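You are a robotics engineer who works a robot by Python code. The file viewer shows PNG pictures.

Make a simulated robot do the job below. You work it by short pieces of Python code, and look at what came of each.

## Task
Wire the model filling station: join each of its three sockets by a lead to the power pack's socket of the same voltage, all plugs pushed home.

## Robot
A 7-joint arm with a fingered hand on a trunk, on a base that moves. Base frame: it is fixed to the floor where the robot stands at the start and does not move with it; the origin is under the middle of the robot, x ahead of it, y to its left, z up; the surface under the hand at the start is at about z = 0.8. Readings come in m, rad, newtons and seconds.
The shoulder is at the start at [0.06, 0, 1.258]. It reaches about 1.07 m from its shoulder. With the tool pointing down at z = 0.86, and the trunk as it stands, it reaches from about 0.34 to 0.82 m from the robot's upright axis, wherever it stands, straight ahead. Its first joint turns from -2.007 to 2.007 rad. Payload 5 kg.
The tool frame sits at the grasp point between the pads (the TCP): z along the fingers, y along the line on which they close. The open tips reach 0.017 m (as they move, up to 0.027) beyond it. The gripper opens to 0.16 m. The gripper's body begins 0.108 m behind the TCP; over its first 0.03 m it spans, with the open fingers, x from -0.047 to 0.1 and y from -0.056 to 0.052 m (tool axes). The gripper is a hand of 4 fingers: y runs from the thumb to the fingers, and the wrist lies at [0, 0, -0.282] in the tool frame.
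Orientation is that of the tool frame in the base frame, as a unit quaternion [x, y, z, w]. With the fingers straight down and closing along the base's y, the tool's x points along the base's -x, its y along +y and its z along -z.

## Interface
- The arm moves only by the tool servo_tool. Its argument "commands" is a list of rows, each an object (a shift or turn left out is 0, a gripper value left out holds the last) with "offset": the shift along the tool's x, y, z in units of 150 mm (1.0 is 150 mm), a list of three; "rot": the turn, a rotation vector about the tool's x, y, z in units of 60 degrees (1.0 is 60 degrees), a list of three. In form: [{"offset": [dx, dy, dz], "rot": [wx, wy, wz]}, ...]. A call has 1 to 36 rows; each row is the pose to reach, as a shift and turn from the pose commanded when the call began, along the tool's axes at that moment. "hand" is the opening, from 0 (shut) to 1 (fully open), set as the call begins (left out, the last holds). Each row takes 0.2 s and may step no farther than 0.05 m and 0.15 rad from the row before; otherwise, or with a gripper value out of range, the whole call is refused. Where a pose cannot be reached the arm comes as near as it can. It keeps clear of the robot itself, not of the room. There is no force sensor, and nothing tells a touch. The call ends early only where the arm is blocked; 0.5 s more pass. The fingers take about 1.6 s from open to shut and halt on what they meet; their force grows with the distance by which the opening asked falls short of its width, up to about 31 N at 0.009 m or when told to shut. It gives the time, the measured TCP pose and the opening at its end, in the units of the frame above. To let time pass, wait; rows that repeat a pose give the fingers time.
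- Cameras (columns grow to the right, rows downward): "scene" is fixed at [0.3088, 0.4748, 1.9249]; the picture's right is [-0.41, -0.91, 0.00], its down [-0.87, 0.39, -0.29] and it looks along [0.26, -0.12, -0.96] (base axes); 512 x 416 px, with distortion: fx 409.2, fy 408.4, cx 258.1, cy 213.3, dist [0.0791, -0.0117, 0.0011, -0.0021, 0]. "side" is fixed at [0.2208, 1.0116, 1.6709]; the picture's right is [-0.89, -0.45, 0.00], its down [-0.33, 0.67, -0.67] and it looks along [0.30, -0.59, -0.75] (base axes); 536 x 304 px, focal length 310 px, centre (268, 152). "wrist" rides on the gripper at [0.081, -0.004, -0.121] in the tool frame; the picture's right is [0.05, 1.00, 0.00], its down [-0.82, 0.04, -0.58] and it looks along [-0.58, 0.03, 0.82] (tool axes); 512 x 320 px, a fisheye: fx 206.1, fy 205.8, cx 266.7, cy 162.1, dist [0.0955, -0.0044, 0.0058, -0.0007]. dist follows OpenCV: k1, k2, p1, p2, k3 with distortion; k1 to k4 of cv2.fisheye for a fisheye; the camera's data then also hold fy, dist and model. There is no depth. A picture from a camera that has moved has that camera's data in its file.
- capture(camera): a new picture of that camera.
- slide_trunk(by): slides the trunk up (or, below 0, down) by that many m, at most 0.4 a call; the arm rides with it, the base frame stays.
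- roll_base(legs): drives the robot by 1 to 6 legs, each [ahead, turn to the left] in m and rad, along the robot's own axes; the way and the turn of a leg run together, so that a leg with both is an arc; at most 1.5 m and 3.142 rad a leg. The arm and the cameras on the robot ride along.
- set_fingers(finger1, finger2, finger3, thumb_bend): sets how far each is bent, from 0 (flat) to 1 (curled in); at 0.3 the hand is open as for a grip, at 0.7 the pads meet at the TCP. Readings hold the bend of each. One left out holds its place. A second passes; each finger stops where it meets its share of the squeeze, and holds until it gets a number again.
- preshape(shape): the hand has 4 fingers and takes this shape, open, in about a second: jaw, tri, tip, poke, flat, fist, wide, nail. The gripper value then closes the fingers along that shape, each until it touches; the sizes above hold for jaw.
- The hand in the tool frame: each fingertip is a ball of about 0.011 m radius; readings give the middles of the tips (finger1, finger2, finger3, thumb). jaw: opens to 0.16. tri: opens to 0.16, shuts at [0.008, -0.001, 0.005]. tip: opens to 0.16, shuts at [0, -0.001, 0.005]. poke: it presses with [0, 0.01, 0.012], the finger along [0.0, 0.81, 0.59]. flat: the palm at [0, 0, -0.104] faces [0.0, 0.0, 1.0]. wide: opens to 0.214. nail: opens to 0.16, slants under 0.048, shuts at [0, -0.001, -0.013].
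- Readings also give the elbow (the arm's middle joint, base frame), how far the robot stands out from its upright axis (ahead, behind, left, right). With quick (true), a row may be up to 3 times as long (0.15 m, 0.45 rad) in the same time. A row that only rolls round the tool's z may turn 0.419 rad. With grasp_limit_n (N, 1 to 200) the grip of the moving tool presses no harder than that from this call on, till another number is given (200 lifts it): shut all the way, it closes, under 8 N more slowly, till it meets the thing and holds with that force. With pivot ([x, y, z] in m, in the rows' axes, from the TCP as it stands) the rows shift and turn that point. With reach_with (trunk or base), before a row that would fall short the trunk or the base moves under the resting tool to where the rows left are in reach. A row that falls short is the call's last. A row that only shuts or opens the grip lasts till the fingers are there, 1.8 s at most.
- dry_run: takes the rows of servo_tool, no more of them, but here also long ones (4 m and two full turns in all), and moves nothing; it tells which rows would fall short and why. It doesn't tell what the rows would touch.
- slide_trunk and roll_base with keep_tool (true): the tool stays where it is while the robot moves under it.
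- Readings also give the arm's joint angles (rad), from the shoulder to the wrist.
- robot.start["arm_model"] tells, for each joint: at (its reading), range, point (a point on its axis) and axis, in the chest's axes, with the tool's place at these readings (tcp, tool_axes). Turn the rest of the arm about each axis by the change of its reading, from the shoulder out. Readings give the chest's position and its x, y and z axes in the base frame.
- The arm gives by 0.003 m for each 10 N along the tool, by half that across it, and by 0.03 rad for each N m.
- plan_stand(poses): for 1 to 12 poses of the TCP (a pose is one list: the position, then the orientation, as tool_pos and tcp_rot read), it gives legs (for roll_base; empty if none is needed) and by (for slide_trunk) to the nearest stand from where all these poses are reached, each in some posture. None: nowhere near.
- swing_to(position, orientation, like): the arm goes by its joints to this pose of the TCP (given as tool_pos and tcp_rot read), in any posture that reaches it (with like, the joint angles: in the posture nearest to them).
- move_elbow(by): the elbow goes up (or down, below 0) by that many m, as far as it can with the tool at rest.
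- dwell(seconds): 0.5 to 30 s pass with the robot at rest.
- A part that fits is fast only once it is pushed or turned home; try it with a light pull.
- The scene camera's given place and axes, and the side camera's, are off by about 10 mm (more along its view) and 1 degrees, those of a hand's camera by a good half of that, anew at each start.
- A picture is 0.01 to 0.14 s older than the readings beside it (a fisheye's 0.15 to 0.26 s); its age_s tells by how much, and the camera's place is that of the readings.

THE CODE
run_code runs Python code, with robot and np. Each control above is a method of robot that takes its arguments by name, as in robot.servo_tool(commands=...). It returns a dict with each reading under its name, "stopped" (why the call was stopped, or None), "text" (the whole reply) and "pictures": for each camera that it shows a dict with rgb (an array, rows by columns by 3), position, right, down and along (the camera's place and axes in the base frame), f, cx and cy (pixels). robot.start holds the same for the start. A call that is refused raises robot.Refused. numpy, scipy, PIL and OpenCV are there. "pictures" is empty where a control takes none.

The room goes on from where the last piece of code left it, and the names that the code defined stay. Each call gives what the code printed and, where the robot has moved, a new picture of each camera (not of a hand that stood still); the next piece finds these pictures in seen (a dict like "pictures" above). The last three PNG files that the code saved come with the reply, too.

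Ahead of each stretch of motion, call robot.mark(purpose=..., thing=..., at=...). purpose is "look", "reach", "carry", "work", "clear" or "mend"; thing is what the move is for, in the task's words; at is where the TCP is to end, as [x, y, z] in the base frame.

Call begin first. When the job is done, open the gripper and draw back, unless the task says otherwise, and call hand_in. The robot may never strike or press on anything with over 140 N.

Request:
begin()

```text
The code runs in /workdir/runs/start0.
clock: 0.0
tool_pos: [0.5279, -0.059, 1.0984]
tcp_rot: [-0.001, 1.0, 0.0, 0.0]
gripper_width: 0.16
shape: jaw
bend: [0.3, 0.3, 0.3, 0.3]
fingertips: [[0.0306, 0.0899, 0.0073], [0.0, 0.09, 0.0072], [-0.0302, 0.0897, 0.0064], [-0.0008, -0.0918, 0.0048]]
joint angles: [-0.061, 0.311, -0.211, 2.002, -0.173, 0.977, -2.03]
elbow: [0.2151, 0.0018, 1.6151]
trunk travel left (down, up): [-0.867, 0.123]
robot x, y, heading: [0.0014, 0.0007, -0.002]
stands out: [0.59, 0.302, 0.345, 0.345]
chest position: [-0.0002, 0.0002, 1.2582]
chest axes: [[1.0, 0.0, 0.0], [0.0, 1.0, -0.0001], [0.0, 0.0001, 1.0]]
at 0 s; pictures: scene, wrist, side
```

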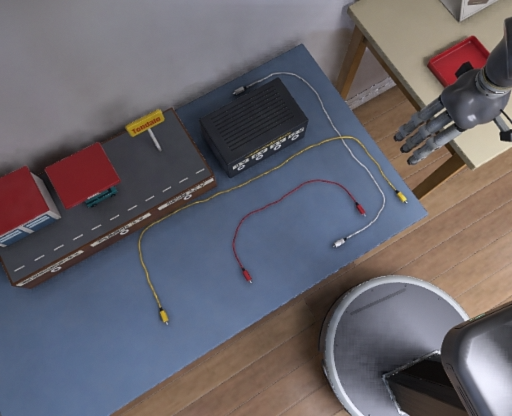

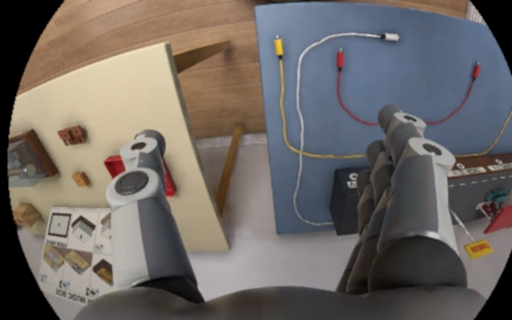

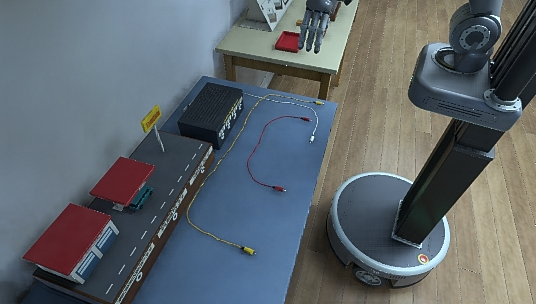

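```python
import cv2, os
from PIL import Image
print(robot.start.keys())
for k,v in robot.start['pictures'].items():
    print(k,{a:b for a,b in v.items() if a!='rgb'}, v['rgb'].shape)
print(robot.start['arm_model'])
def save(name,rgb,box=None,s=3):
    if box is not None:
        rgb=rgb[box[1]:box[3],box[0]:box[2]]
    im=cv2.resize(np.ascontiguousarray(rgb),None,fx=s,fy=s,interpolation=cv2.INTER_CUBIC)
    Image.fromarray(im).save(name)
P0=robot.start['pictures']
save('a.png',P0['scene']['rgb'],s=3)
save('b.png',P0['side']['rgb'],s=3)
save('c.png',P0['wrist']['rgb'],s=3)
```

```text
dict_keys(['stopped', 'text', 'clock', 'tool_pos', 'tcp_rot', 'gripper_width', 'shape', 'bend', 'fingertips', 'joint angles', 'elbow', 'trunk travel left (down, up)', 'robot x, y, heading', 'stands out', 'chest position', 'chest axes', 'pictures', 'arm_model'])
scene {'position': array([0.3088, 0.4748, 1.9249]), 'right': array([-0.4087, -0.9127,  0.    ]), 'down': array([-0.8748,  0.3917, -0.2852]), 'along': array([ 0.2602, -0.1165, -0.9585]), 'f': 409.2, 'cx': 258.1, 'cy': 213.3, 'fy': 408.4, 'dist': array([ 0.0791, -0.0117,  0.0011, -0.0021,  0.    ]), 'model': 'radial', 'age_s': 0.056} (416, 512, 3)
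wrist {'position': array([ 0.4457, -0.0623,  1.2185]), 'right': array([-0.0503,  0.9988, -0.0016]), 'down': array([0.8151, 0.042 , 0.5778]), 'along': array([ 0.5771,  0.0278, -0.8161]), 'f': 206.1, 'cx': 266.7, 'cy': 162.1, 'fy': 205.8, 'dist': array([ 0.0955, -0.0044,  0.0058, -0.0007]), 'model': 'fisheye', 'age_s': 0.237} (320, 512, 3)
side {'position': array([0.2208, 1.0116, 1.6709]), 'right': array([-0.8945, -0.4471,  0.    ]), 'down': array([-0.3339,  0.668 , -0.665 ]), 'along': array([ 0.2974, -0.5948, -0.7468]), 'f': 309.8, 'cx': 268.0, 'cy': 152.0, 'age_s': 0.047} (304, 536, 3)
{'at': [-0.06039, 0.31049, -0.21153, 2.00242, -0.17331, 0.97704, -2.02982], 'range': [[-1.95477, 1.95477], [-0.31416, 2.70526], [-2.56563, 2.56563], [0.03491, 2.56563], [-2.86234, 2.86234], [-2.86234, 2.86234], [-3.00197, 3.00197]], 'point': [[0.0599, -0.0001, -0.0999], [0.0599, -0.0001, 0.0001], [0.0953, 0.0021, 0.1106], [0.2152, 0.001, 0.3566], [0.3333, -0.0194, 0.3017], [0.5279, -0.0587, 0.1226], [0.5279, -0.0587, 0.0526]], 'axis': [[0.0, 0.0001, -1.0], [-0.0603, 0.9982, 0.0001], [0.3049, 0.0184, 0.9522], [0.1407, 0.988, -0.0641], [0.7279, -0.1471, -0.6697], [0.3838, 0.7762, -0.5001], [0.0, 0.0001, -1.0]], 'slides': [False, False, False, False, False, False, False], 'tcp': [0.5279, -0.0587, -0.1591], 'tool_axes': [[-1.0, 0.0002, 0.0], [0.0002, 1.0, 0.0001], [0.0, 0.0001, -1.0]]}
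at 0 s; pictures: a.png, b.png, c.png
```

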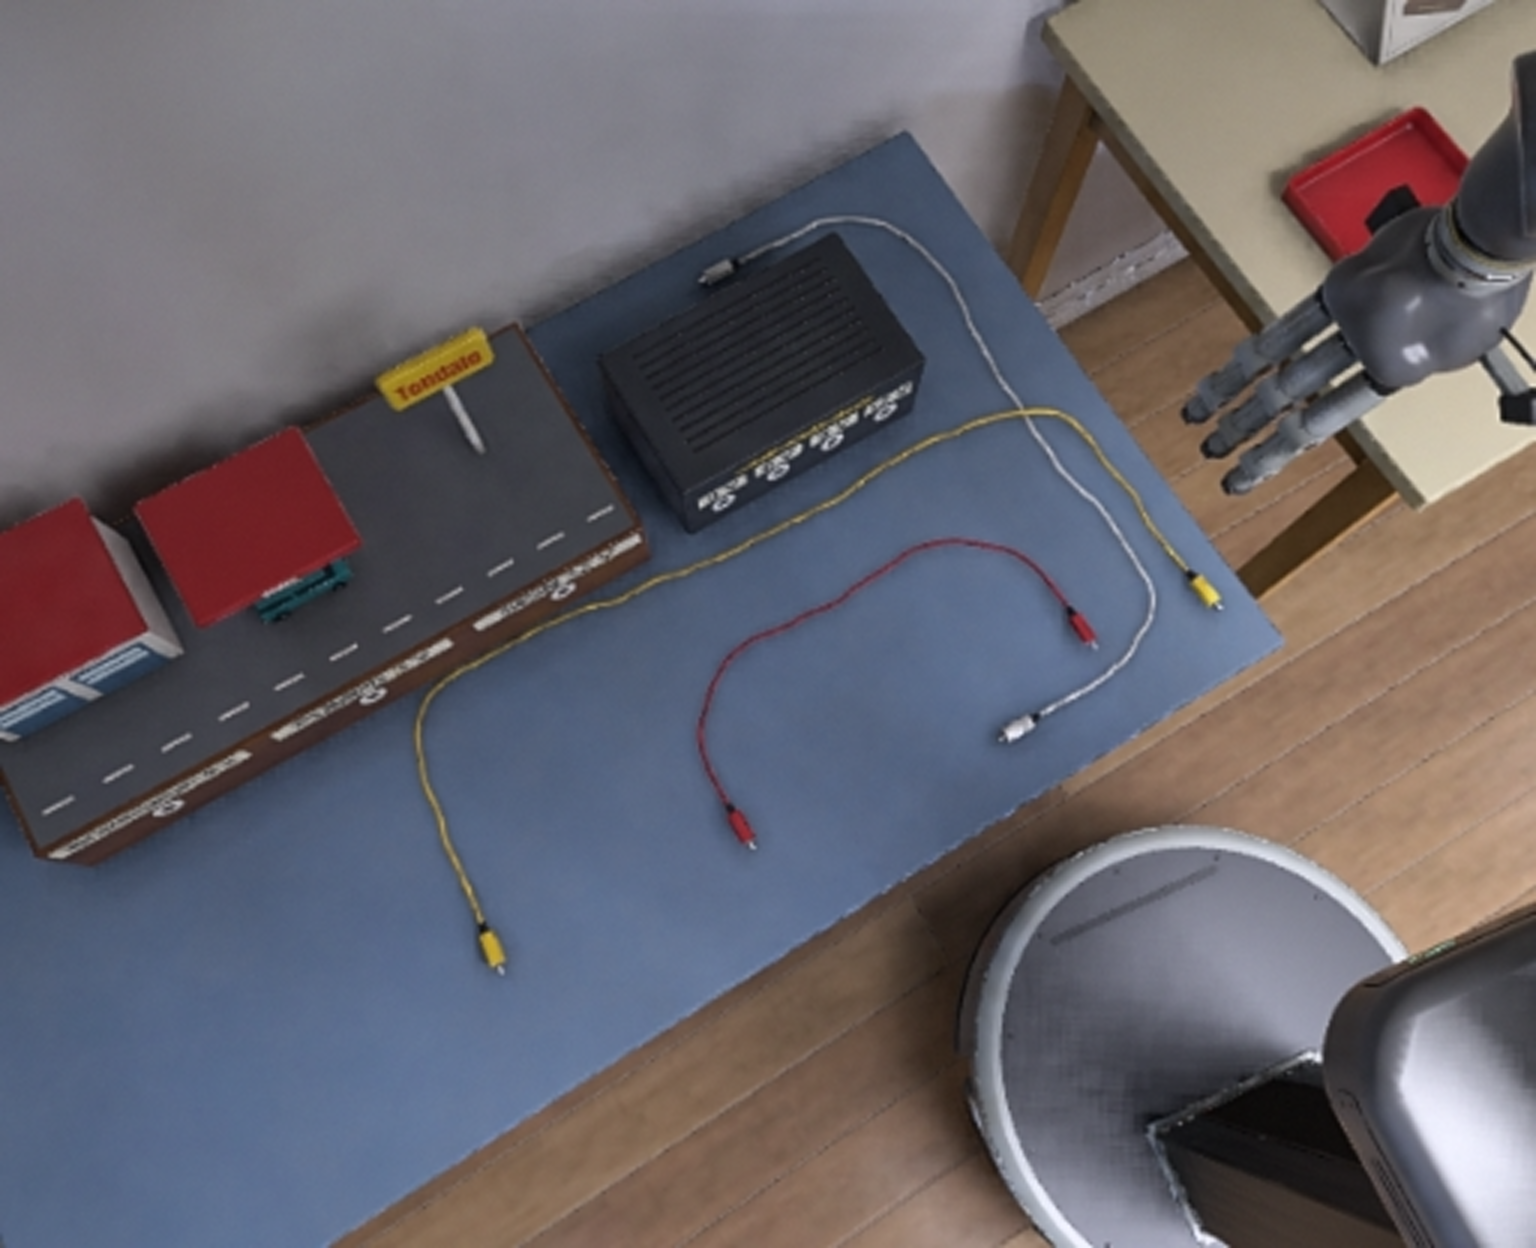

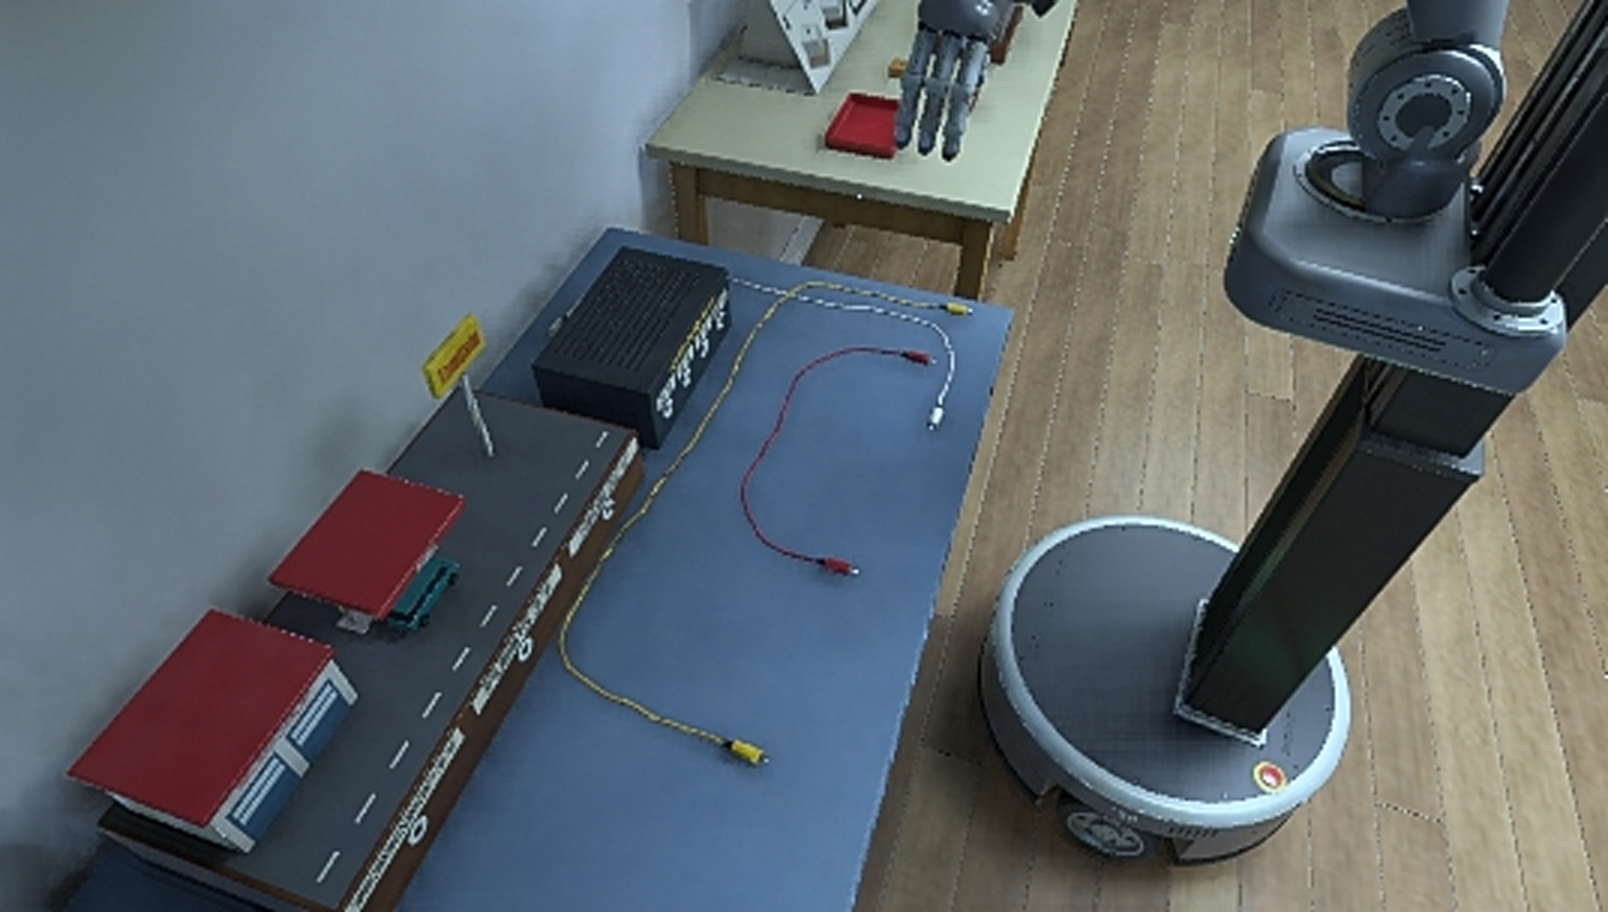

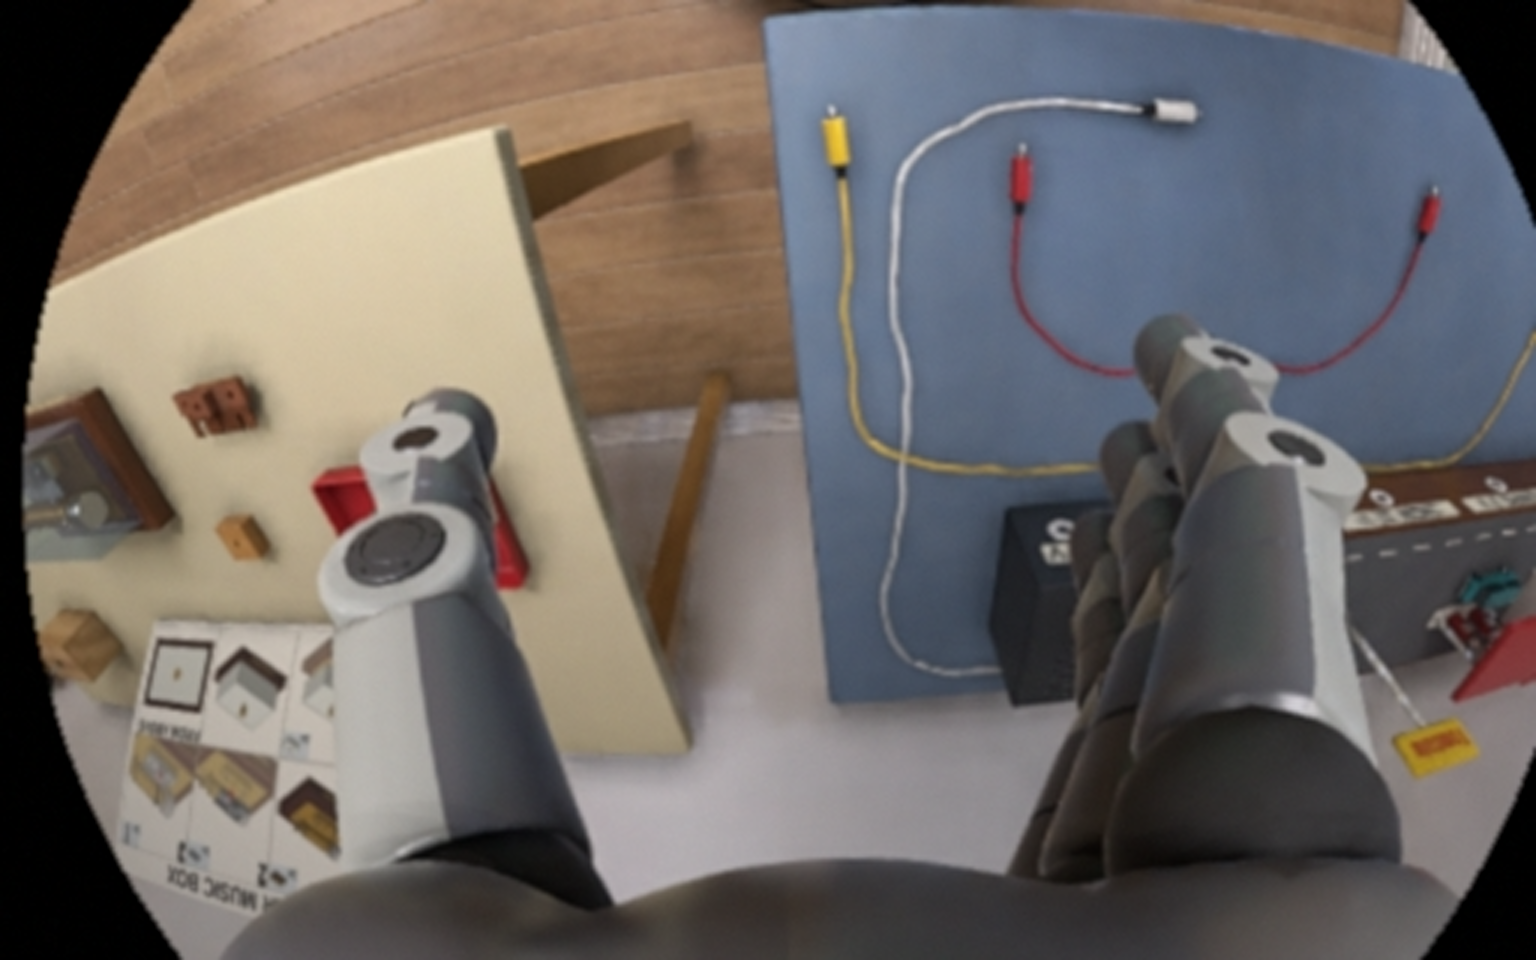

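```python
from scipy.spatial.transform import Rotation as Rot
from scipy.optimize import least_squares
np.set_printoptions(precision=4,suppress=True,linewidth=160)
def camR(c):
    M=np.stack([c['right'],c['down'],c['along']],1)
    U,S,Vt=np.linalg.svd(M); return U@Vt
def Kmat(c): return np.array([[c['f'],0,c['cx']],[0,c.get('fy',c['f']),c['cy']],[0,0,1.]])
def proj(c,X):
    X=np.atleast_2d(np.array(X,float)); Y=(X-c['position'])@camR(c)
    m=c.get('model')
    if m=='fisheye':
        r=np.hypot(Y[:,0],Y[:,1]); th=np.arctan2(r,Y[:,2]); k=c['dist']
        td=th*(1+k[0]*th**2+k[1]*th**4+k[2]*th**6+k[3]*th**8)
        s=td/np.maximum(r,1e-12)
        return np.stack([c['f']*Y[:,0]*s+c['cx'],c['fy']*Y[:,1]*s+c['cy']],1)
    d=c['dist'] if m=='radial' else np.zeros(5)
    return cv2.projectPoints(Y.reshape(-1,1,3),np.zeros(3),np.zeros(3),Kmat(c),np.array(d,float))[0].reshape(-1,2)
def ray(c,uv):
    uv=np.atleast_2d(np.array(uv,float)); m=c.get('model')
    if m=='fisheye':
        x=(uv[:,0]-c['cx'])/c['f']; y=(uv[:,1]-c['cy'])/c['fy']; td=np.hypot(x,y); k=c['dist']; th=td.copy()
        for i in range(20):
            f=th*(1+k[0]*th**2+k[1]*th**4+k[2]*th**6+k[3]*th**8)-td
            df=1+3*k[0]*th**2+5*k[1]*th**4+7*k[2]*th**6+9*k[3]*th**8
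            th-=f/df
        s=np.sin(th)/np.maximum(td,1e-12)
        D=np.stack([x*s,y*s,np.cos(th)],1)
    else:
        d=c['dist'] if m=='radial' else np.zeros(5)
        p=cv2.undistortPoints(uv.reshape(-1,1,2),Kmat(c),np.array(d,float)).reshape(-1,2)
        D=np.c_[p,np.ones(len(p))]; D/=np.linalg.norm(D,axis=1)[:,None]
    return D@camR(c).T
def onplane(c,uv,z=0.8,ax=2):
    D=ray(c,uv); t=(z-c['position'][ax])/D[:,ax]; return c['position']+D*t[:,None]
def tri(obs):
    A=np.zeros((3,3)); b=np.zeros(3)
    for c,uv in obs:
        d=ray(c,uv)[0]; M=np.eye(3)-np.outer(d,d); A+=M; b+=M@c['position']
    X=np.linalg.solve(A,b)
    return X,[np.round(proj(c,X)[0]-np.array(uv),1) for c,uv in obs]
def u3(x,y,s=3,o=(0,0)): return ((x+.5)/s-.5+o[0],(y+.5)/s-.5+o[1])
SC,SD,W0=P0['scene'],P0['side'],P0['wrist']
pts={'corner near':[(1283,641),(1012,311),(764,17)],
'corner far':[(905,131),(608,228),(831,702)],
'yR':[(1205,591),(958,309),(836,141)],
'rR':[(1083,628),(916,357),(1021,178)],
'rL':[(741,828),(838,567),(1430,213)],
'wN':[(1018,728),(936,415),(1174,111)],
'yL':[(492,949),(747,752),None],
'wF':[(718,272),(557,323),None],
'pack TFL':[(680,487),(650,394),None],
'pack TFR':[(925,358),(729,270),None],
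'pack TBL':[(598,355),(532,366),None],
'pack TBR':[(835,233),(625,247),(1013,706)],
'pack BFL':[(690,533),(656,447),None],
'stat TFR':[(641,526),(636,431),None],
'stat TBR':[(519,324),(480,391),None],
'S1':[(563,591),(607,506),(1381,497)],
'S2':[(373,696),(524,650),(1496,484)],
'S3':[(167,808),(417,830),None],
'P1':[(724,502),(668,408),None],
'sign foot':[(481,451),(491,454),None],
}
for k,v in pts.items():
    obs=[(c,u3(*p)) for c,p in zip((SC,SD,W0),v) if p is not None]
    print(k,*tri(obs), 'scene z=.8:',onplane(SC,u3(*v[0]))[0])
save('a.png',SC['rgb'],(190,70,330,200),10)
save('b.png',SC['rgb'],(0,160,230,300),7)
```

```text
corner near [ 0.415  -0.0892  0.7987] [array([-3.1,  2.6]), array([ 3.3, -1.3]), array([-1.3,  8. ])] scene z=.8: [ 0.418  -0.1005  0.8   ]
corner far [ 1.0836 -0.0081  0.7833] [array([-5.4,  4.6]), array([ 1.6, -0.6]), array([-3.7,  2.9])] scene z=.8: [ 1.0806 -0.0242  0.8   ]
yR [ 0.4863 -0.0435  0.8077] [array([-3.1,  2.8]), array([ 2.7, -1. ]), array([-2.3,  6.7])] scene z=.8: [ 0.4914 -0.0593  0.8   ]
rR [0.5003 0.0785 0.8066] [array([-2.9,  3. ]), array([ 3.4, -0.9]), array([-2.6,  7.6])] scene z=.8: [0.5059 0.0643 0.8   ]
rL [0.4541 0.446  0.8039] [array([-0.7,  4.2]), array([ 2. , -1.1]), array([-2.4,  5.3])] scene z=.8: [0.4641 0.4395 0.8   ]
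wN [0.4375 0.1758 0.8099] [array([-1.4,  2.8]), array([ 2.6, -0.9]), array([-2. ,  6.5])] scene z=.8: [0.444  0.1658 0.8   ]
yL [0.4548 0.6834 0.7831] [array([1. , 1.5]), array([-1.5, -0.5])] scene z=.8: [0.4573 0.6815 0.8   ]
wF [1.0247 0.2224 0.7725] [array([-0.4, -0.5]), array([0.4, 0.2])] scene z=.8: [1.0056 0.228  0.8   ]
pack TFL [0.7633 0.3647 0.8682] [array([1.2, 1.5]), array([-1.3, -0.5])] scene z=.8: [0.7984 0.359  0.8   ]
pack TFR [0.7993 0.0964 0.8609] [array([0., 0.]), array([-0., -0.])] scene z=.8: [0.8275 0.0747 0.8   ]
pack TBL [0.9286 0.3828 0.8604] [array([0.6, 0.7]), array([-0.6, -0.2])] scene z=.8: [0.9667 0.3783 0.8   ]
pack TBR [0.927  0.149  0.8979] [array([-4.4,  5.5]), array([ 1.4, -1. ]), array([-4. ,  3.8])] scene z=.8: [0.998 0.097 0.8  ]
pack BFL [0.7609 0.3665 0.7712] [array([-0.1, -0.1]), array([0.1, 0. ])] scene z=.8: [0.7494 0.3691 0.8   ]
stat TFR [0.7521 0.4123 0.8508] [array([0.6, 0.7]), array([-0.6, -0.2])] scene z=.8: [0.7757 0.4101 0.8   ]
stat TBR [0.9887 0.436  0.8428] [array([3.3, 3.8]), array([-3.5, -1.5])] scene z=.8: [1.0319 0.4388 0.8   ]
S1 [0.7152 0.513  0.8403] [array([-1.6,  5.4]), array([ 2.1, -0.5]), array([-2.8,  5.3])] scene z=.8: [0.7439 0.5043 0.8   ]
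S2 [0.6888 0.7036 0.8386] [array([-1.2,  6.5]), array([ 1.5, -1.5]), array([-2.6,  4.4])] scene z=.8: [0.7188 0.7028 0.8   ]
S3 [0.6842 0.8944 0.8099] [array([2. , 1.9]), array([-2.5, -0.7])] scene z=.8: [0.6946 0.9014 0.8   ]
P1 [0.7633 0.3265 0.8066] [array([-0., -0.]), array([0., 0.])] scene z=.8: [0.7659 0.3256 0.8   ]
sign foot [0.884  0.5213 0.8519] [array([0.5, 0.6]), array([-0.6, -0.2])] scene z=.8: [0.9142 0.5243 0.8   ]
at 0 s; pictures: a.png, b.png
```

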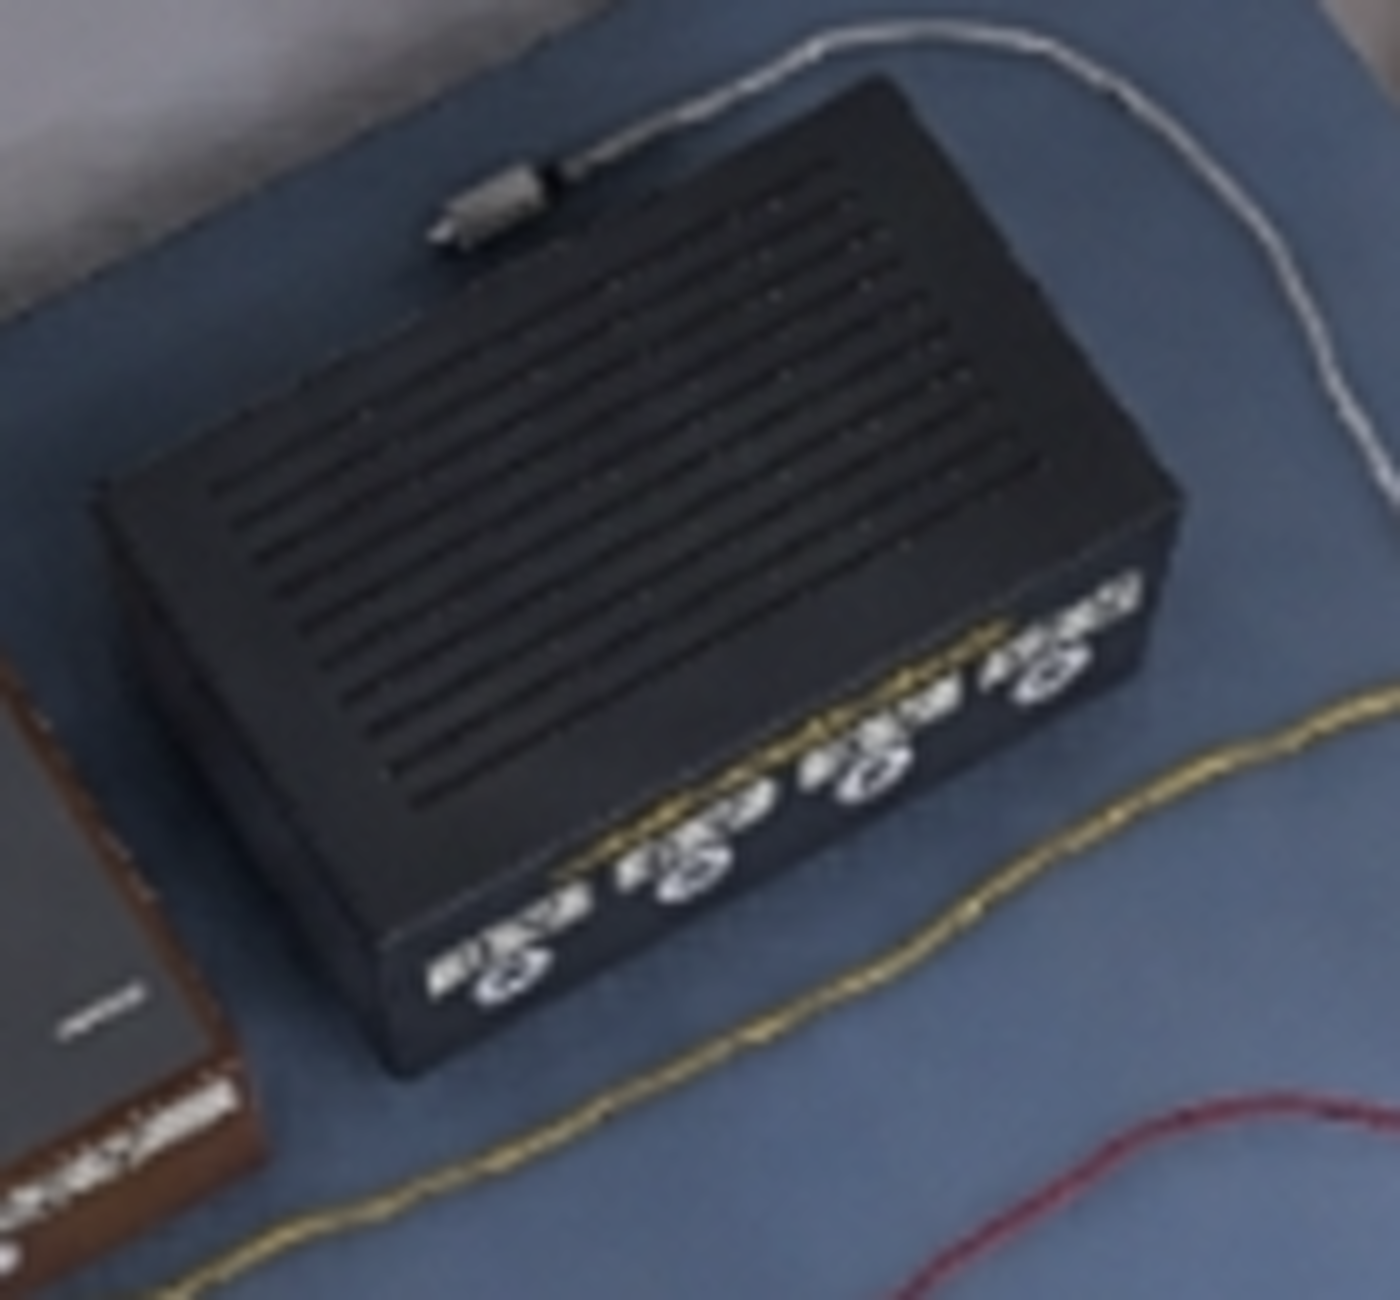

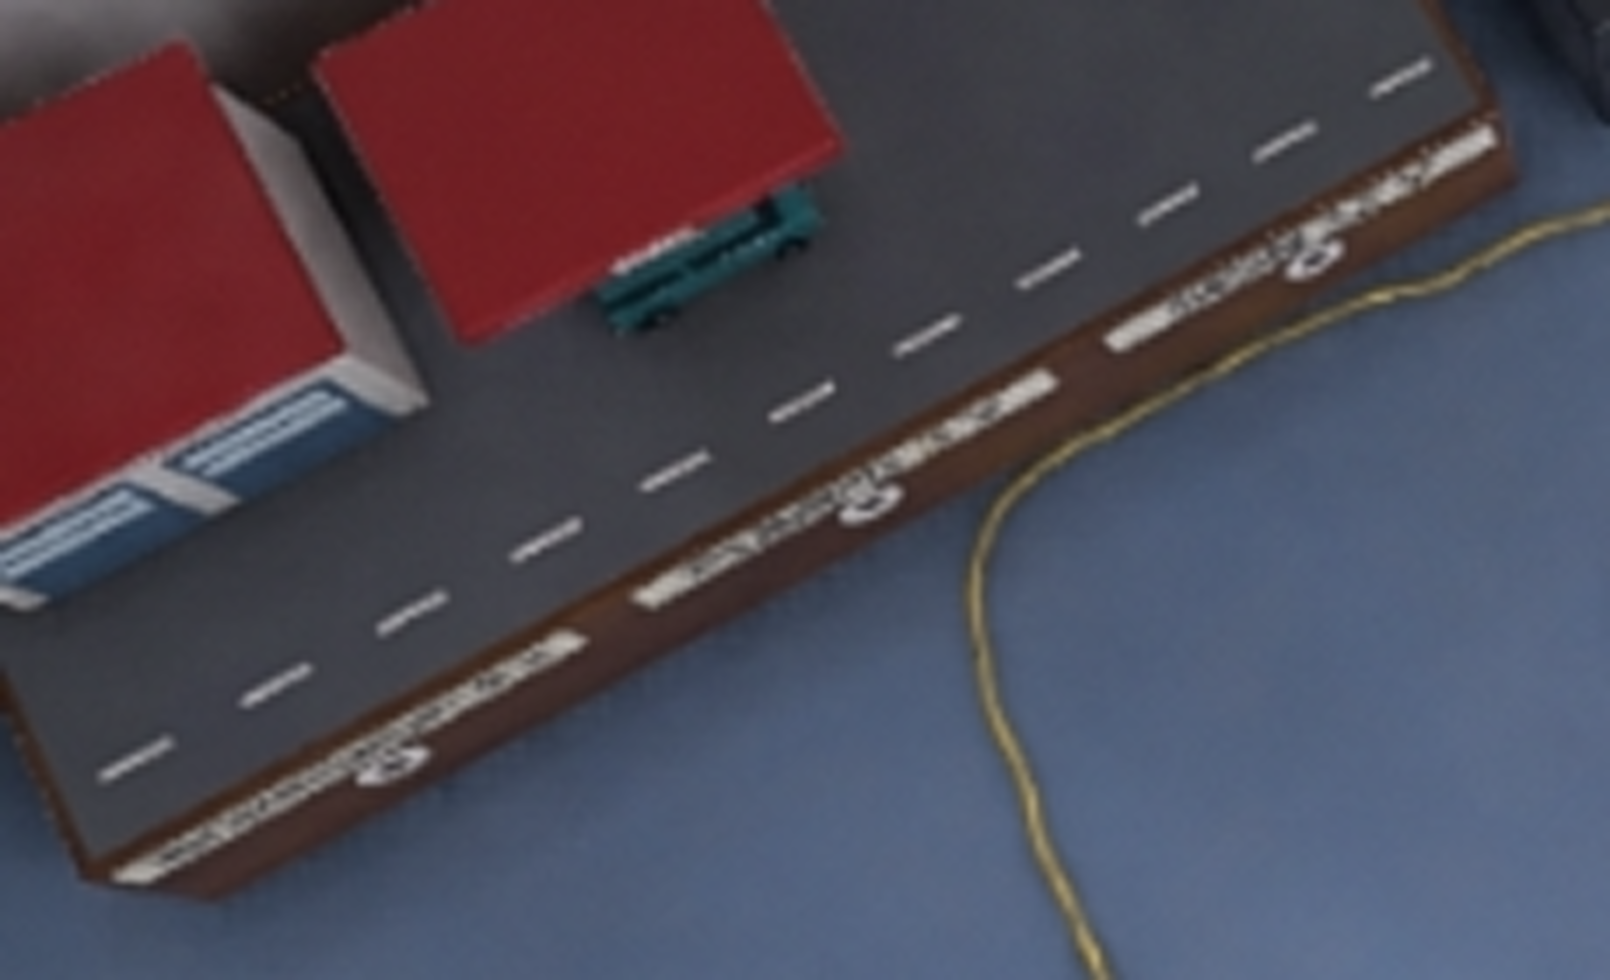

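```python
def crop(c,ctr,r=16,s=12,grid=True):
    rgb=c['rgb'] if isinstance(c,dict) else c
    x0=int(round(ctr[0]))-r; y0=int(round(ctr[1]))-r
    pad=cv2.copyMakeBorder(np.ascontiguousarray(rgb),100,100,100,100,cv2.BORDER_CONSTANT)
    im=cv2.resize(pad[y0+100:y0+100+2*r,x0+100:x0+100+2*r],None,fx=s,fy=s,interpolation=cv2.INTER_CUBIC)
    if grid:
        for v in range(x0,x0+2*r):
            if v%5==0:
                X=int((v-x0+.5)*s); cv2.line(im,(X,0),(X,8),(0,255,0),1)
                if v%10==0: cv2.putText(im,str(v),(X-12,20),0,.4,(0,255,0),1)
        for v in range(y0,y0+2*r):
            if v%5==0:
                Y=int((v-y0+.5)*s); cv2.line(im,(0,Y),(8,Y),(0,255,0),1)
                if v%10==0: cv2.putText(im,str(v),(10,Y+4),0,.4,(0,255,0),1)
    return im
def mosaic(name,ims,n=4):
    h=max(i.shape[0] for i in ims); w=max(i.shape[1] for i in ims)
    rows=(len(ims)+n-1)//n; M=np.zeros((rows*h,n*w,3),np.uint8)
    for k,i in enumerate(ims): M[k//n*h:k//n*h+i.shape[0],k%n*w:k%n*w+i.shape[1]]=i
    Image.fromarray(M).save(name)
ims=[]
for j,c in enumerate((SC,SD,W0)):
    for k in ('yR','rR','wN','rL'):
        ims.append(crop(c,u3(*pts[k][j])))
mosaic('a.png',ims)
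mosaic('b.png',[crop(SC,(410,145),32,12),crop(SD,(310,40),32,12)],2)
# lead lengths
cords={'yellow':[(484,928),(465,880),(440,820),(420,765),(420,715),(445,680),(520,637),(580,610),(660,580),(750,545),(840,497),(920,447),(1000,415),(1050,412),(1085,435),(1130,495),(1190,572)],
'red':[(730,805),(705,760),(703,720),(720,670),(750,640),(830,605),(900,558),(950,541),(1000,547),(1040,572),(1071,610)],
'white':[(1038,715),(1100,680),(1140,640),(1153,600),(1135,560),(1100,510),(1050,455),(1010,395),(975,340),(955,285),(915,242),(870,220),(825,221),(780,243),(737,262)]}
CW={}
for k,v in cords.items():
    X=onplane(SC,[u3(*p) for p in v],0.795); CW[k]=X
    print(k,np.linalg.norm(np.diff(X,axis=0),axis=1).sum()); print(X[:,:2].T)
print(onplane(SC,[u3(1283,641),u3(330,1245),u3(905,131),u3(528,324)],0.79))
```

```text
yellow 1.123309504419722
[[ 0.4779  0.5245  0.5847  0.6404  0.6853  0.7079  0.719   0.7211  0.718   0.7157  0.7258  0.7421  0.7407  0.7229  0.6858  0.6099  0.5151]
 [ 0.6827  0.6839  0.6863  0.686   0.6703  0.6379  0.5587  0.4966  0.4145  0.3198  0.2176  0.1213  0.0321 -0.0152 -0.0352 -0.0448 -0.0583]]
red 0.5436125481641115
[[0.4883 0.5365 0.5724 0.6107 0.6263 0.6271 0.6431 0.6391 0.6134 0.5743 0.5275]
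 [0.4401 0.4446 0.4313 0.3974 0.3592 0.2742 0.1912 0.1387 0.0969 0.0734 0.0643]]
white 0.8343418193766858
[[ 0.4481  0.4546  0.4741  0.5044  0.5476  0.6079  0.6808  0.7565  0.8272  0.8932  0.9566  1.0002  1.0186  1.0139  1.0115]
 [ 0.1416  0.0724  0.0189 -0.012  -0.0162 -0.0104  0.0067  0.0128  0.0171  0.0074  0.023   0.0549  0.0989  0.1534  0.2039]]
[[ 0.419  -0.1056  0.79  ]
 [ 0.2934  0.8812  0.79  ]
 [ 1.0875 -0.0287  0.79  ]
 [ 1.0347  0.43    0.79  ]]
at 0 s; pictures: a.png, b.png
```

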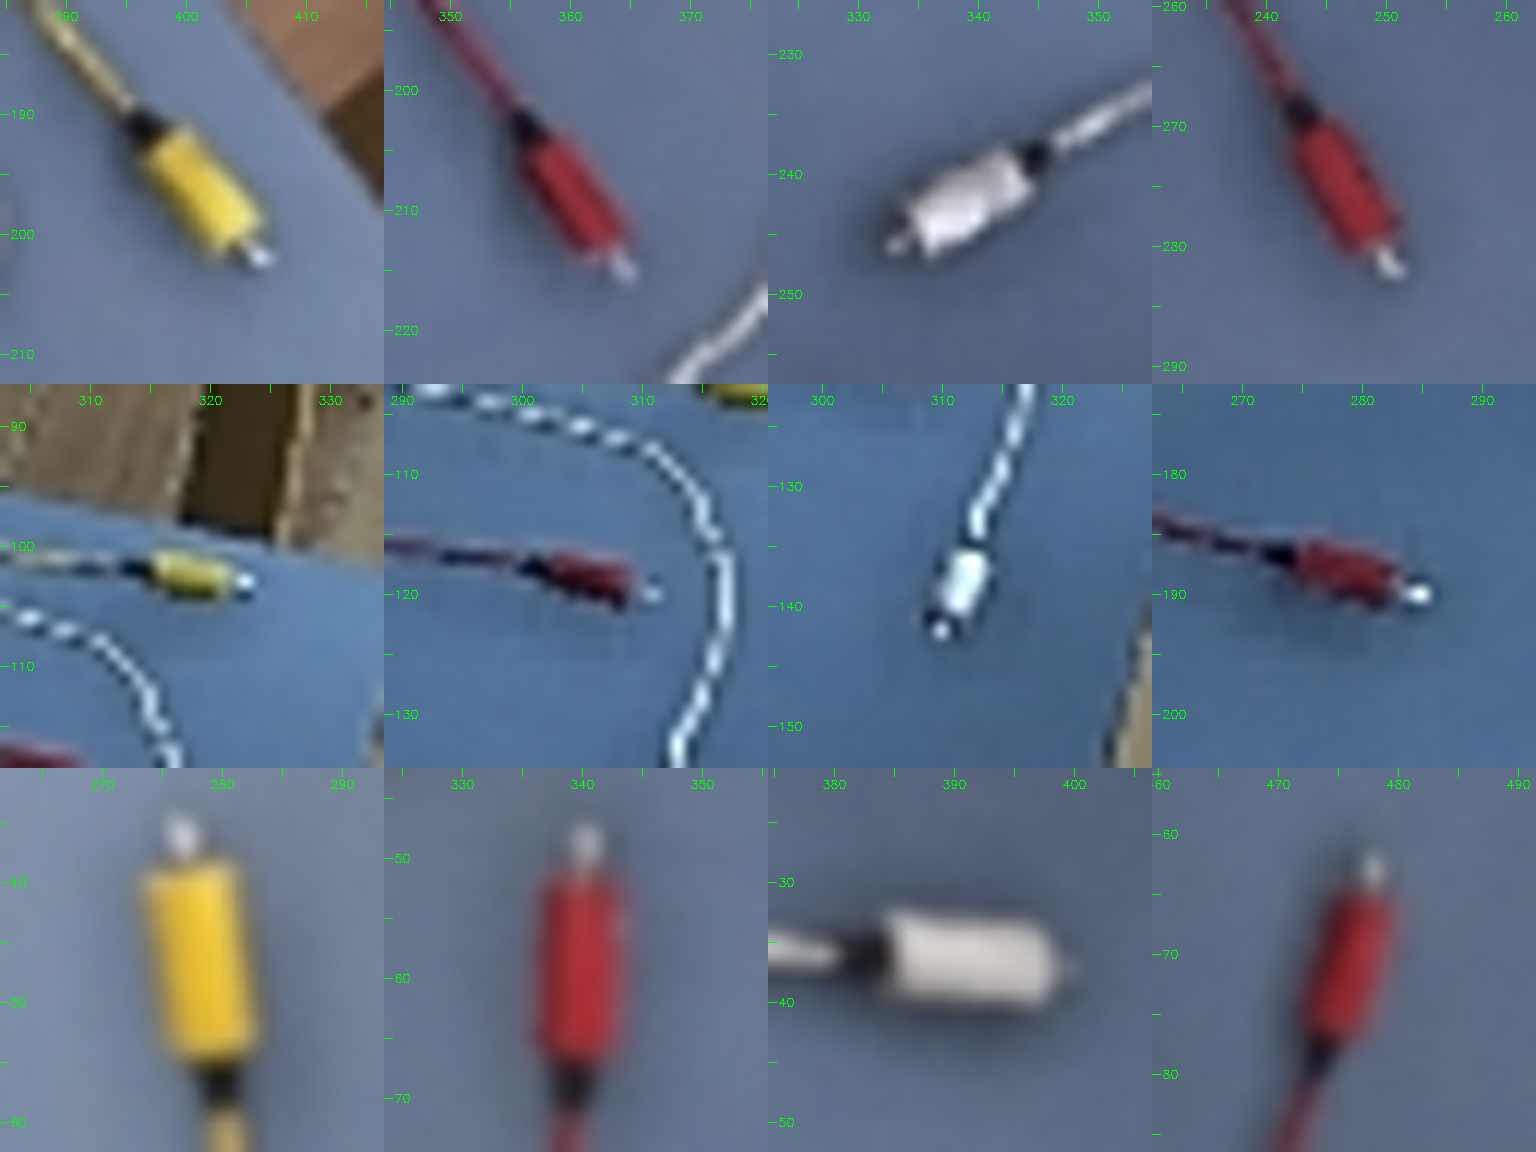

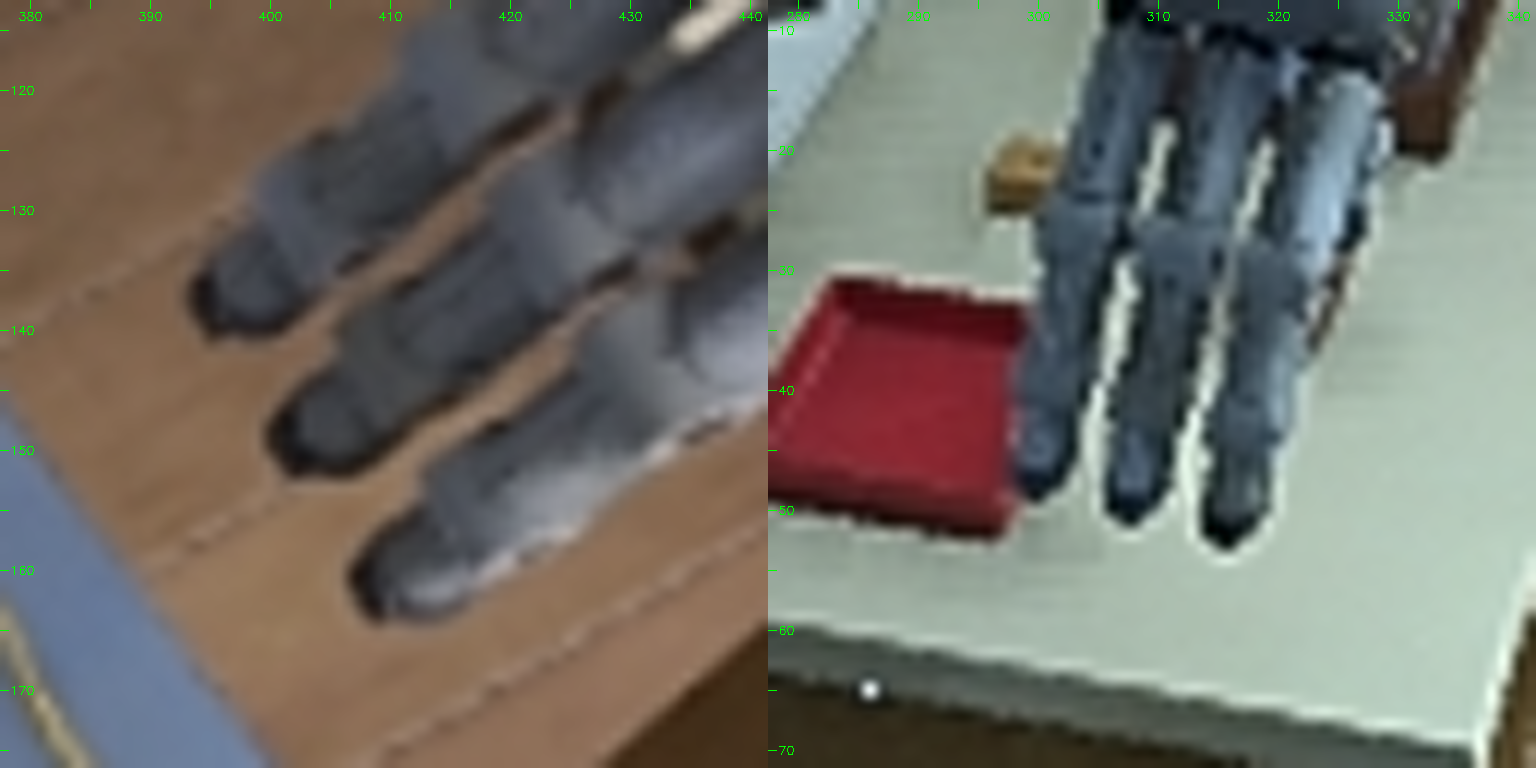

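```python
def toolT(r): return np.array(r['tool_pos'],float),Rot.from_quat(r['tcp_rot']).as_matrix()
def adj(c,d):
    R=camR(c)@Rot.from_rotvec(d[3:6]).as_matrix(); e=dict(c); e['position']=c['position']+camR(c)@d[:3]
    e['right'],e['down'],e['along']=R.T; return e
p0,R0=toolT(robot.start)
ft=np.array(robot.start['fingertips'])@R0.T+p0
print(proj(SC,ft),proj(SD,ft),proj(W0,ft))
obs={'yR':[(401.6,196.5),(318.6,102.5),(278.1,46.6)],'rR':[(360.8,209.0),(305.3,118.6),(339.9,59.2)],
'wN':[(339.1,242.2),(311.6,138.0),(391.2,36.4)],'rL':[(246.5,275.1),(278.8,188.5),(476.0,71.0)]}
for k in ('corner near','corner far','yL','pack TFL','pack TFR','pack TBL','stat TFR','S1','S2','S3','sign foot'):
    obs[k]=[None if p is None else u3(*p) for p in pts[k]]
names=list(obs); X0=np.array([tri([(c,p) for c,p in zip((SC,SD,W0),obs[k]) if p is not None])[0] for k in names])
known=[(ft[0],(411.2,160.0),(315.8,50.3)),(ft[1],(404.4,147.8),(307.9,48.3)),(ft[2],(397.9,136.6),(300.1,46.3))]
def res(x):
    cs=[adj(c,x[6*i:6*i+6]) for i,c in enumerate((SC,SD,W0))]; X=x[19:].reshape(-1,3); r=[]
    for k,P in zip(names,X):
        w=2.5 if k in('yR','rR','wN','rL') else 1.2
        for c,p in zip(cs,obs[k]):
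            if p is not None: r+=list((proj(c,P)[0]-p)*w)
        if k in('yR','rR','wN','rL','yL'): r.append((P[2]-x[18]-0.0075)/0.0005)
        if k.startswith('corner'): r.append((P[2]-x[18])/0.0005)
    for P,a,b in known: r+=list((proj(cs[0],P)[0]-a)*.8)+list((proj(cs[1],P)[0]-b)*.8)
    sg=np.array([.007,.007,.012,.012,.012,.012]*2+[.004]*3+[.007]*3)
    return np.r_[r,x[:18]/sg]
s=least_squares(res,np.r_[np.zeros(18),.79,X0.ravel()],loss='soft_l1')
print(s.cost,s.x[:18].reshape(3,6),s.x[18])
for k,P in zip(names,s.x[19:].reshape(-1,3)): print(k,P)
dSC,dSD,dW=s.x[:18].reshape(3,6)
```

```text
[[408.6409 167.1441]
 [401.5327 155.4212]
 [394.9241 143.8362]
 [474.6724 123.2167]] [[321.9693  49.9559]
 [313.8577  47.932 ]
 [306.0383  45.7357]
 [330.3026  25.5837]] [[390.6748 124.1436]
 [377.8892 158.6376]
 [366.104  187.381 ]
 [148.0299 151.7331]]
11.073550257689575 [[ 0.0011  0.0036  0.0079 -0.0159 -0.0025 -0.0105]
 [ 0.0019 -0.001  -0.0038  0.0004  0.0131  0.0107]
 [-0.0036  0.0013 -0.0011 -0.0056  0.0024  0.0066]] 0.8005716784389626
yR [ 0.476  -0.0416  0.8081]
rR [0.4888 0.0802 0.8081]
wN [0.4271 0.1787 0.8083]
rL [0.4456 0.4475 0.8079]
corner near [ 0.4038 -0.0874  0.8005]
corner far [ 1.0521 -0.0003  0.8005]
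yL [0.4347 0.686  0.8081]
pack TFL [0.7306 0.3806 0.9002]
pack TFR [0.7597 0.1264 0.8992]
pack TBL [0.8811 0.3999 0.9003]
stat TFR [0.7174 0.4257 0.8845]
S1 [0.7034 0.5125 0.8455]
S2 [0.6779 0.7019 0.8449]
S3 [0.6531 0.8894 0.8456]
sign foot [0.8403 0.5312 0.8897]
at 0 s; pictures: none, as the robot has not moved
```

```python
SCa,SDa=adj(SC,dSC),adj(SD,dSD)
def onpl(c,uv,p,n):
    D=ray(c,uv); t=((np.array(p)-c['position'])@n)/(D@n); return c['position']+D*t[:,None]
A=np.radians(7.5); nrm=np.array([np.cos(A),np.sin(A),0])
Pk=onpl(SCa,[u3(x,y,10,(190,70)) for x,y in[(513,975),(694,873),(874,771),(1053,671)]],[0.7306,0.3806,0.9],nrm); print(Pk)
print(onplane(SCa,[u3(718,272)],0.8075), onplane(SCa,[u3(835,233)],0.9))
for k,v in cords.items():
    X=onplane(SCa,[u3(*p) for p in v],0.802); CW[k]=X
    print(k,np.linalg.norm(np.diff(X,axis=0),axis=1).sum()); print(X[:,:2].T)
print(onplane(SCa,[u3(1283,641),u3(330,1245),u3(905,131),u3(528,324)],0.8))
AM=robot.start['arm_model']; qa=np.array(AM['at']); AX=np.array(AM['axis']); AX/=np.linalg.norm(AX,axis=1)[:,None]; PT=np.array(AM['point']); QR=np.array(AM['range'])
TA=np.array(AM['tool_axes']).T
def rodr(a,t):
    K=np.array([[0,-a[2],a[1]],[a[2],0,-a[0]],[-a[1],a[0],0]]); return np.eye(3)+np.sin(t)*K+(1-np.cos(t))*K@K
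def fk(q,stand):
    R=rodr([0,0,1],stand[2]); t=np.array([stand[0],stand[1],stand[3]]); ax=[];pt=[]
    for i in range(7):
        ax.append(R@AX[i]); pt.append(R@PT[i]+t)
        Ri=rodr(AX[i],q[i]-qa[i]); t=t+R@(PT[i]-Ri@PT[i]); R=R@Ri
    p=R@np.array(AM['tcp'])+t; ax=np.array(ax); pt=np.array(pt)
    J=np.r_[np.cross(ax,p-pt).T,ax.T]
    return p,R@TA,J,pt
def ik(p,R,q,stand,it=60,lim=True):
    q=np.array(q,float)
    for i in range(it):
        pp,RR,J,_=fk(q,stand); e=np.r_[p-pp,Rot.from_matrix(R@RR.T).as_rotvec()]
        if np.linalg.norm(e)<1e-5: break
        dq=J.T@np.linalg.solve(J@J.T+1e-4*np.eye(6),e); m=np.abs(dq).max()
        q+=dq*min(1,.3/m)
        if lim: q=np.clip(q,QR[:,0],QR[:,1])
    return q,np.linalg.norm(e)
def handR(yaw,tilt,roll=0):
    # yaw: direction (deg) in which the plug points; tilt: fingers lean toward it; camera behind the plug
    return (Rot.from_euler('z',yaw,degrees=True)*Rot.from_euler('x',roll,degrees=True)*Rot.from_euler('y',180-tilt,degrees=True)).as_matrix()
print(handR(0,30))
rng=np.random.default_rng(0)
def sols(p,R,stand,n=150):
    out=[]
    for i in range(n):
        q=np.r_[rng.uniform(-1,1),rng.uniform(.2,1),rng.uniform(-.5,.5),rng.uniform(1,2),rng.uniform(-2.8,2.8,3)]
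        q,e=ik(np.array(p),R,q,stand)
        if e<1e-3: out.append(q)
    return np.array(out)
st=(0,0.42,0.13,1.258)
for nm,p,R in [('pick yL',[.435,.686,.812],handR(187,32)),('S3',[.63,.886,.845],handR(7.5,32)),('pick yR',[.476,-.04,.812],handR(187,32)),('P3',[.73,.22,.845],handR(7.5,32))]:
    S=sols(p,R,st); print(nm,len(S))
    for sg in(1,-1):
        T=S[S[:,5]*sg>0]; T=T[np.argsort(T[:,2])]
        if len(T): print(T[np.linspace(0,len(T)-1,5).astype(int)].round(2))
```

```text
[[0.7358 0.3413 0.8185]
 [0.7437 0.2811 0.8195]
 [0.7517 0.2205 0.8208]
 [0.7597 0.1594 0.8209]]
[[0.9732 0.2473 0.8075]] [[0.9118 0.1492 0.9   ]]
yellow 1.100037424006421
[[ 0.4551  0.5009  0.56    0.6145  0.6586  0.681   0.6925  0.695   0.6928  0.6913  0.702   0.7187  0.7181  0.7012  0.6652  0.5913  0.4987]
 [ 0.6874  0.6889  0.6918  0.6919  0.6769  0.6451  0.5675  0.5065  0.426   0.3332  0.2332  0.1392  0.0522  0.0057 -0.0145 -0.0251 -0.0399]]
red 0.5326761496321661
[[0.4678 0.5149 0.5502 0.588  0.6037 0.6052 0.6216 0.6181 0.5934 0.5554 0.5097]
 [0.4486 0.4535 0.4409 0.4079 0.3707 0.2873 0.2063 0.1548 0.1135 0.0899 0.0803]]
white 0.813363338502009
[[0.4312 0.4382 0.4578 0.4879 0.5302 0.589  0.6599 0.7336 0.8023 0.8664 0.9276 0.9695 0.9871 0.9821 0.9794]
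 [0.1548 0.087  0.0349 0.0052 0.0018 0.0085 0.0264 0.0336 0.0389 0.0305 0.0468 0.0785 0.1216 0.1745 0.2238]]
[[ 0.4048 -0.0864  0.8   ]
 [ 0.2712  0.8814  0.8   ]
 [ 1.0524 -0.0001  0.8   ]
 [ 0.9985  0.4448  0.8   ]]
[[-0.866  0.     0.5  ]
 [ 0.     1.     0.   ]
 [-0.5    0.    -0.866]]
pick yL 113
[[-1.16  2.04 -1.57  1.49  0.55  2.86 -0.1 ]
 [-0.63  1.21 -0.38  1.49  0.25  1.35  1.13]
 [-0.36  1.16 -0.    1.49 -0.11  1.22  1.43]
 [-0.15  1.18  0.28  1.49 -0.43  1.2   1.65]
 [ 0.35  1.62  1.12  1.49 -1.57  1.67  2.06]]
[[-1.07  1.63 -1.13  1.49 -1.1  -2.02 -1.29]
 [-0.45  1.16 -0.14  1.49 -2.43 -1.25 -1.12]
 [-0.18  1.18  0.24  1.49 -2.86 -1.2  -0.86]
 [ 0.17  1.37  0.77  1.49  2.86 -1.37 -0.4 ]
 [ 0.34  1.6   1.1   1.49  2.59 -1.64 -0.1 ]]
S3 136
[[-1.24  1.36 -0.86  1.46  1.16  0.41 -1.74]
 [-0.99  1.18 -0.47  1.46 -0.02  0.19 -0.76]
 [-0.72  1.11 -0.07  1.46 -1.26  0.37  0.13]
 [-0.36  1.18  0.46  1.46 -1.84  0.75  0.14]
 [ 0.04  2.24  1.92  1.46  2.86  1.9  -1.02]]
[[-1.41  2.2  -1.87  1.46 -0.56 -1.41  2.08]
 [-0.94  1.16 -0.39  1.46  2.86 -0.2   2.78]
 [-0.9   1.14 -0.32  1.46  2.61 -0.22  3.  ]
 [-0.64  1.11  0.04  1.46  1.94 -0.44 -2.75]
 [ 0.09  2.06  1.7   1.46  1.09 -1.8  -2.82]]
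pick yR 123
[[ 0.47  2.11 -2.21  0.78  1.03  2.31 -0.41]
 [ 0.57  1.53 -0.62  0.78 -0.2   1.57  0.25]
 [ 0.72  1.46 -0.21  0.78 -0.64  1.56  0.42]
 [ 0.87  1.46  0.16  0.78 -1.05  1.63  0.53]
 [ 1.2   1.76  1.3   0.79 -2.5   2.2   0.42]]
[[ 0.41  2.   -1.89  0.78 -0.83 -2.12 -2.  ]
 [ 0.62  1.5  -0.48  0.78 -2.58 -1.56 -1.92]
 [ 0.96  1.48  0.39  0.79  2.86 -1.7  -1.54]
 [ 0.96  1.48  0.39  0.79  2.86 -1.7  -1.54]
 [ 1.13  2.1   2.19  0.79  1.72 -2.8  -0.92]]
P3 142
[[-0.31  1.82 -1.4   1.62  1.93  1.58  2.78]
 [ 0.54  1.05 -0.    1.62  1.56  0.32  2.52]
 [ 0.85  1.11  0.41  1.62  0.1   0.02 -2.42]
 [ 0.86  1.11  0.43  1.62 -0.68  0.03 -1.66]
 [ 1.11  1.28  0.79  1.62 -1.73  0.34 -1.03]]
[[-0.31  2.17 -1.72  1.62  0.12 -1.83  0.96]
 [ 0.37  1.07 -0.22  1.62 -1.29 -0.49 -0.37]
 [ 0.82  1.1   0.37  1.62 -2.16 -0.04 -0.1 ]
 [ 0.84  1.11  0.4   1.62 -2.86 -0.02  0.57]
 [ 0.97  2.62  2.57  1.62  1.04 -1.82  1.87]]
at 0 s; pictures: none, as the robot has not moved
```

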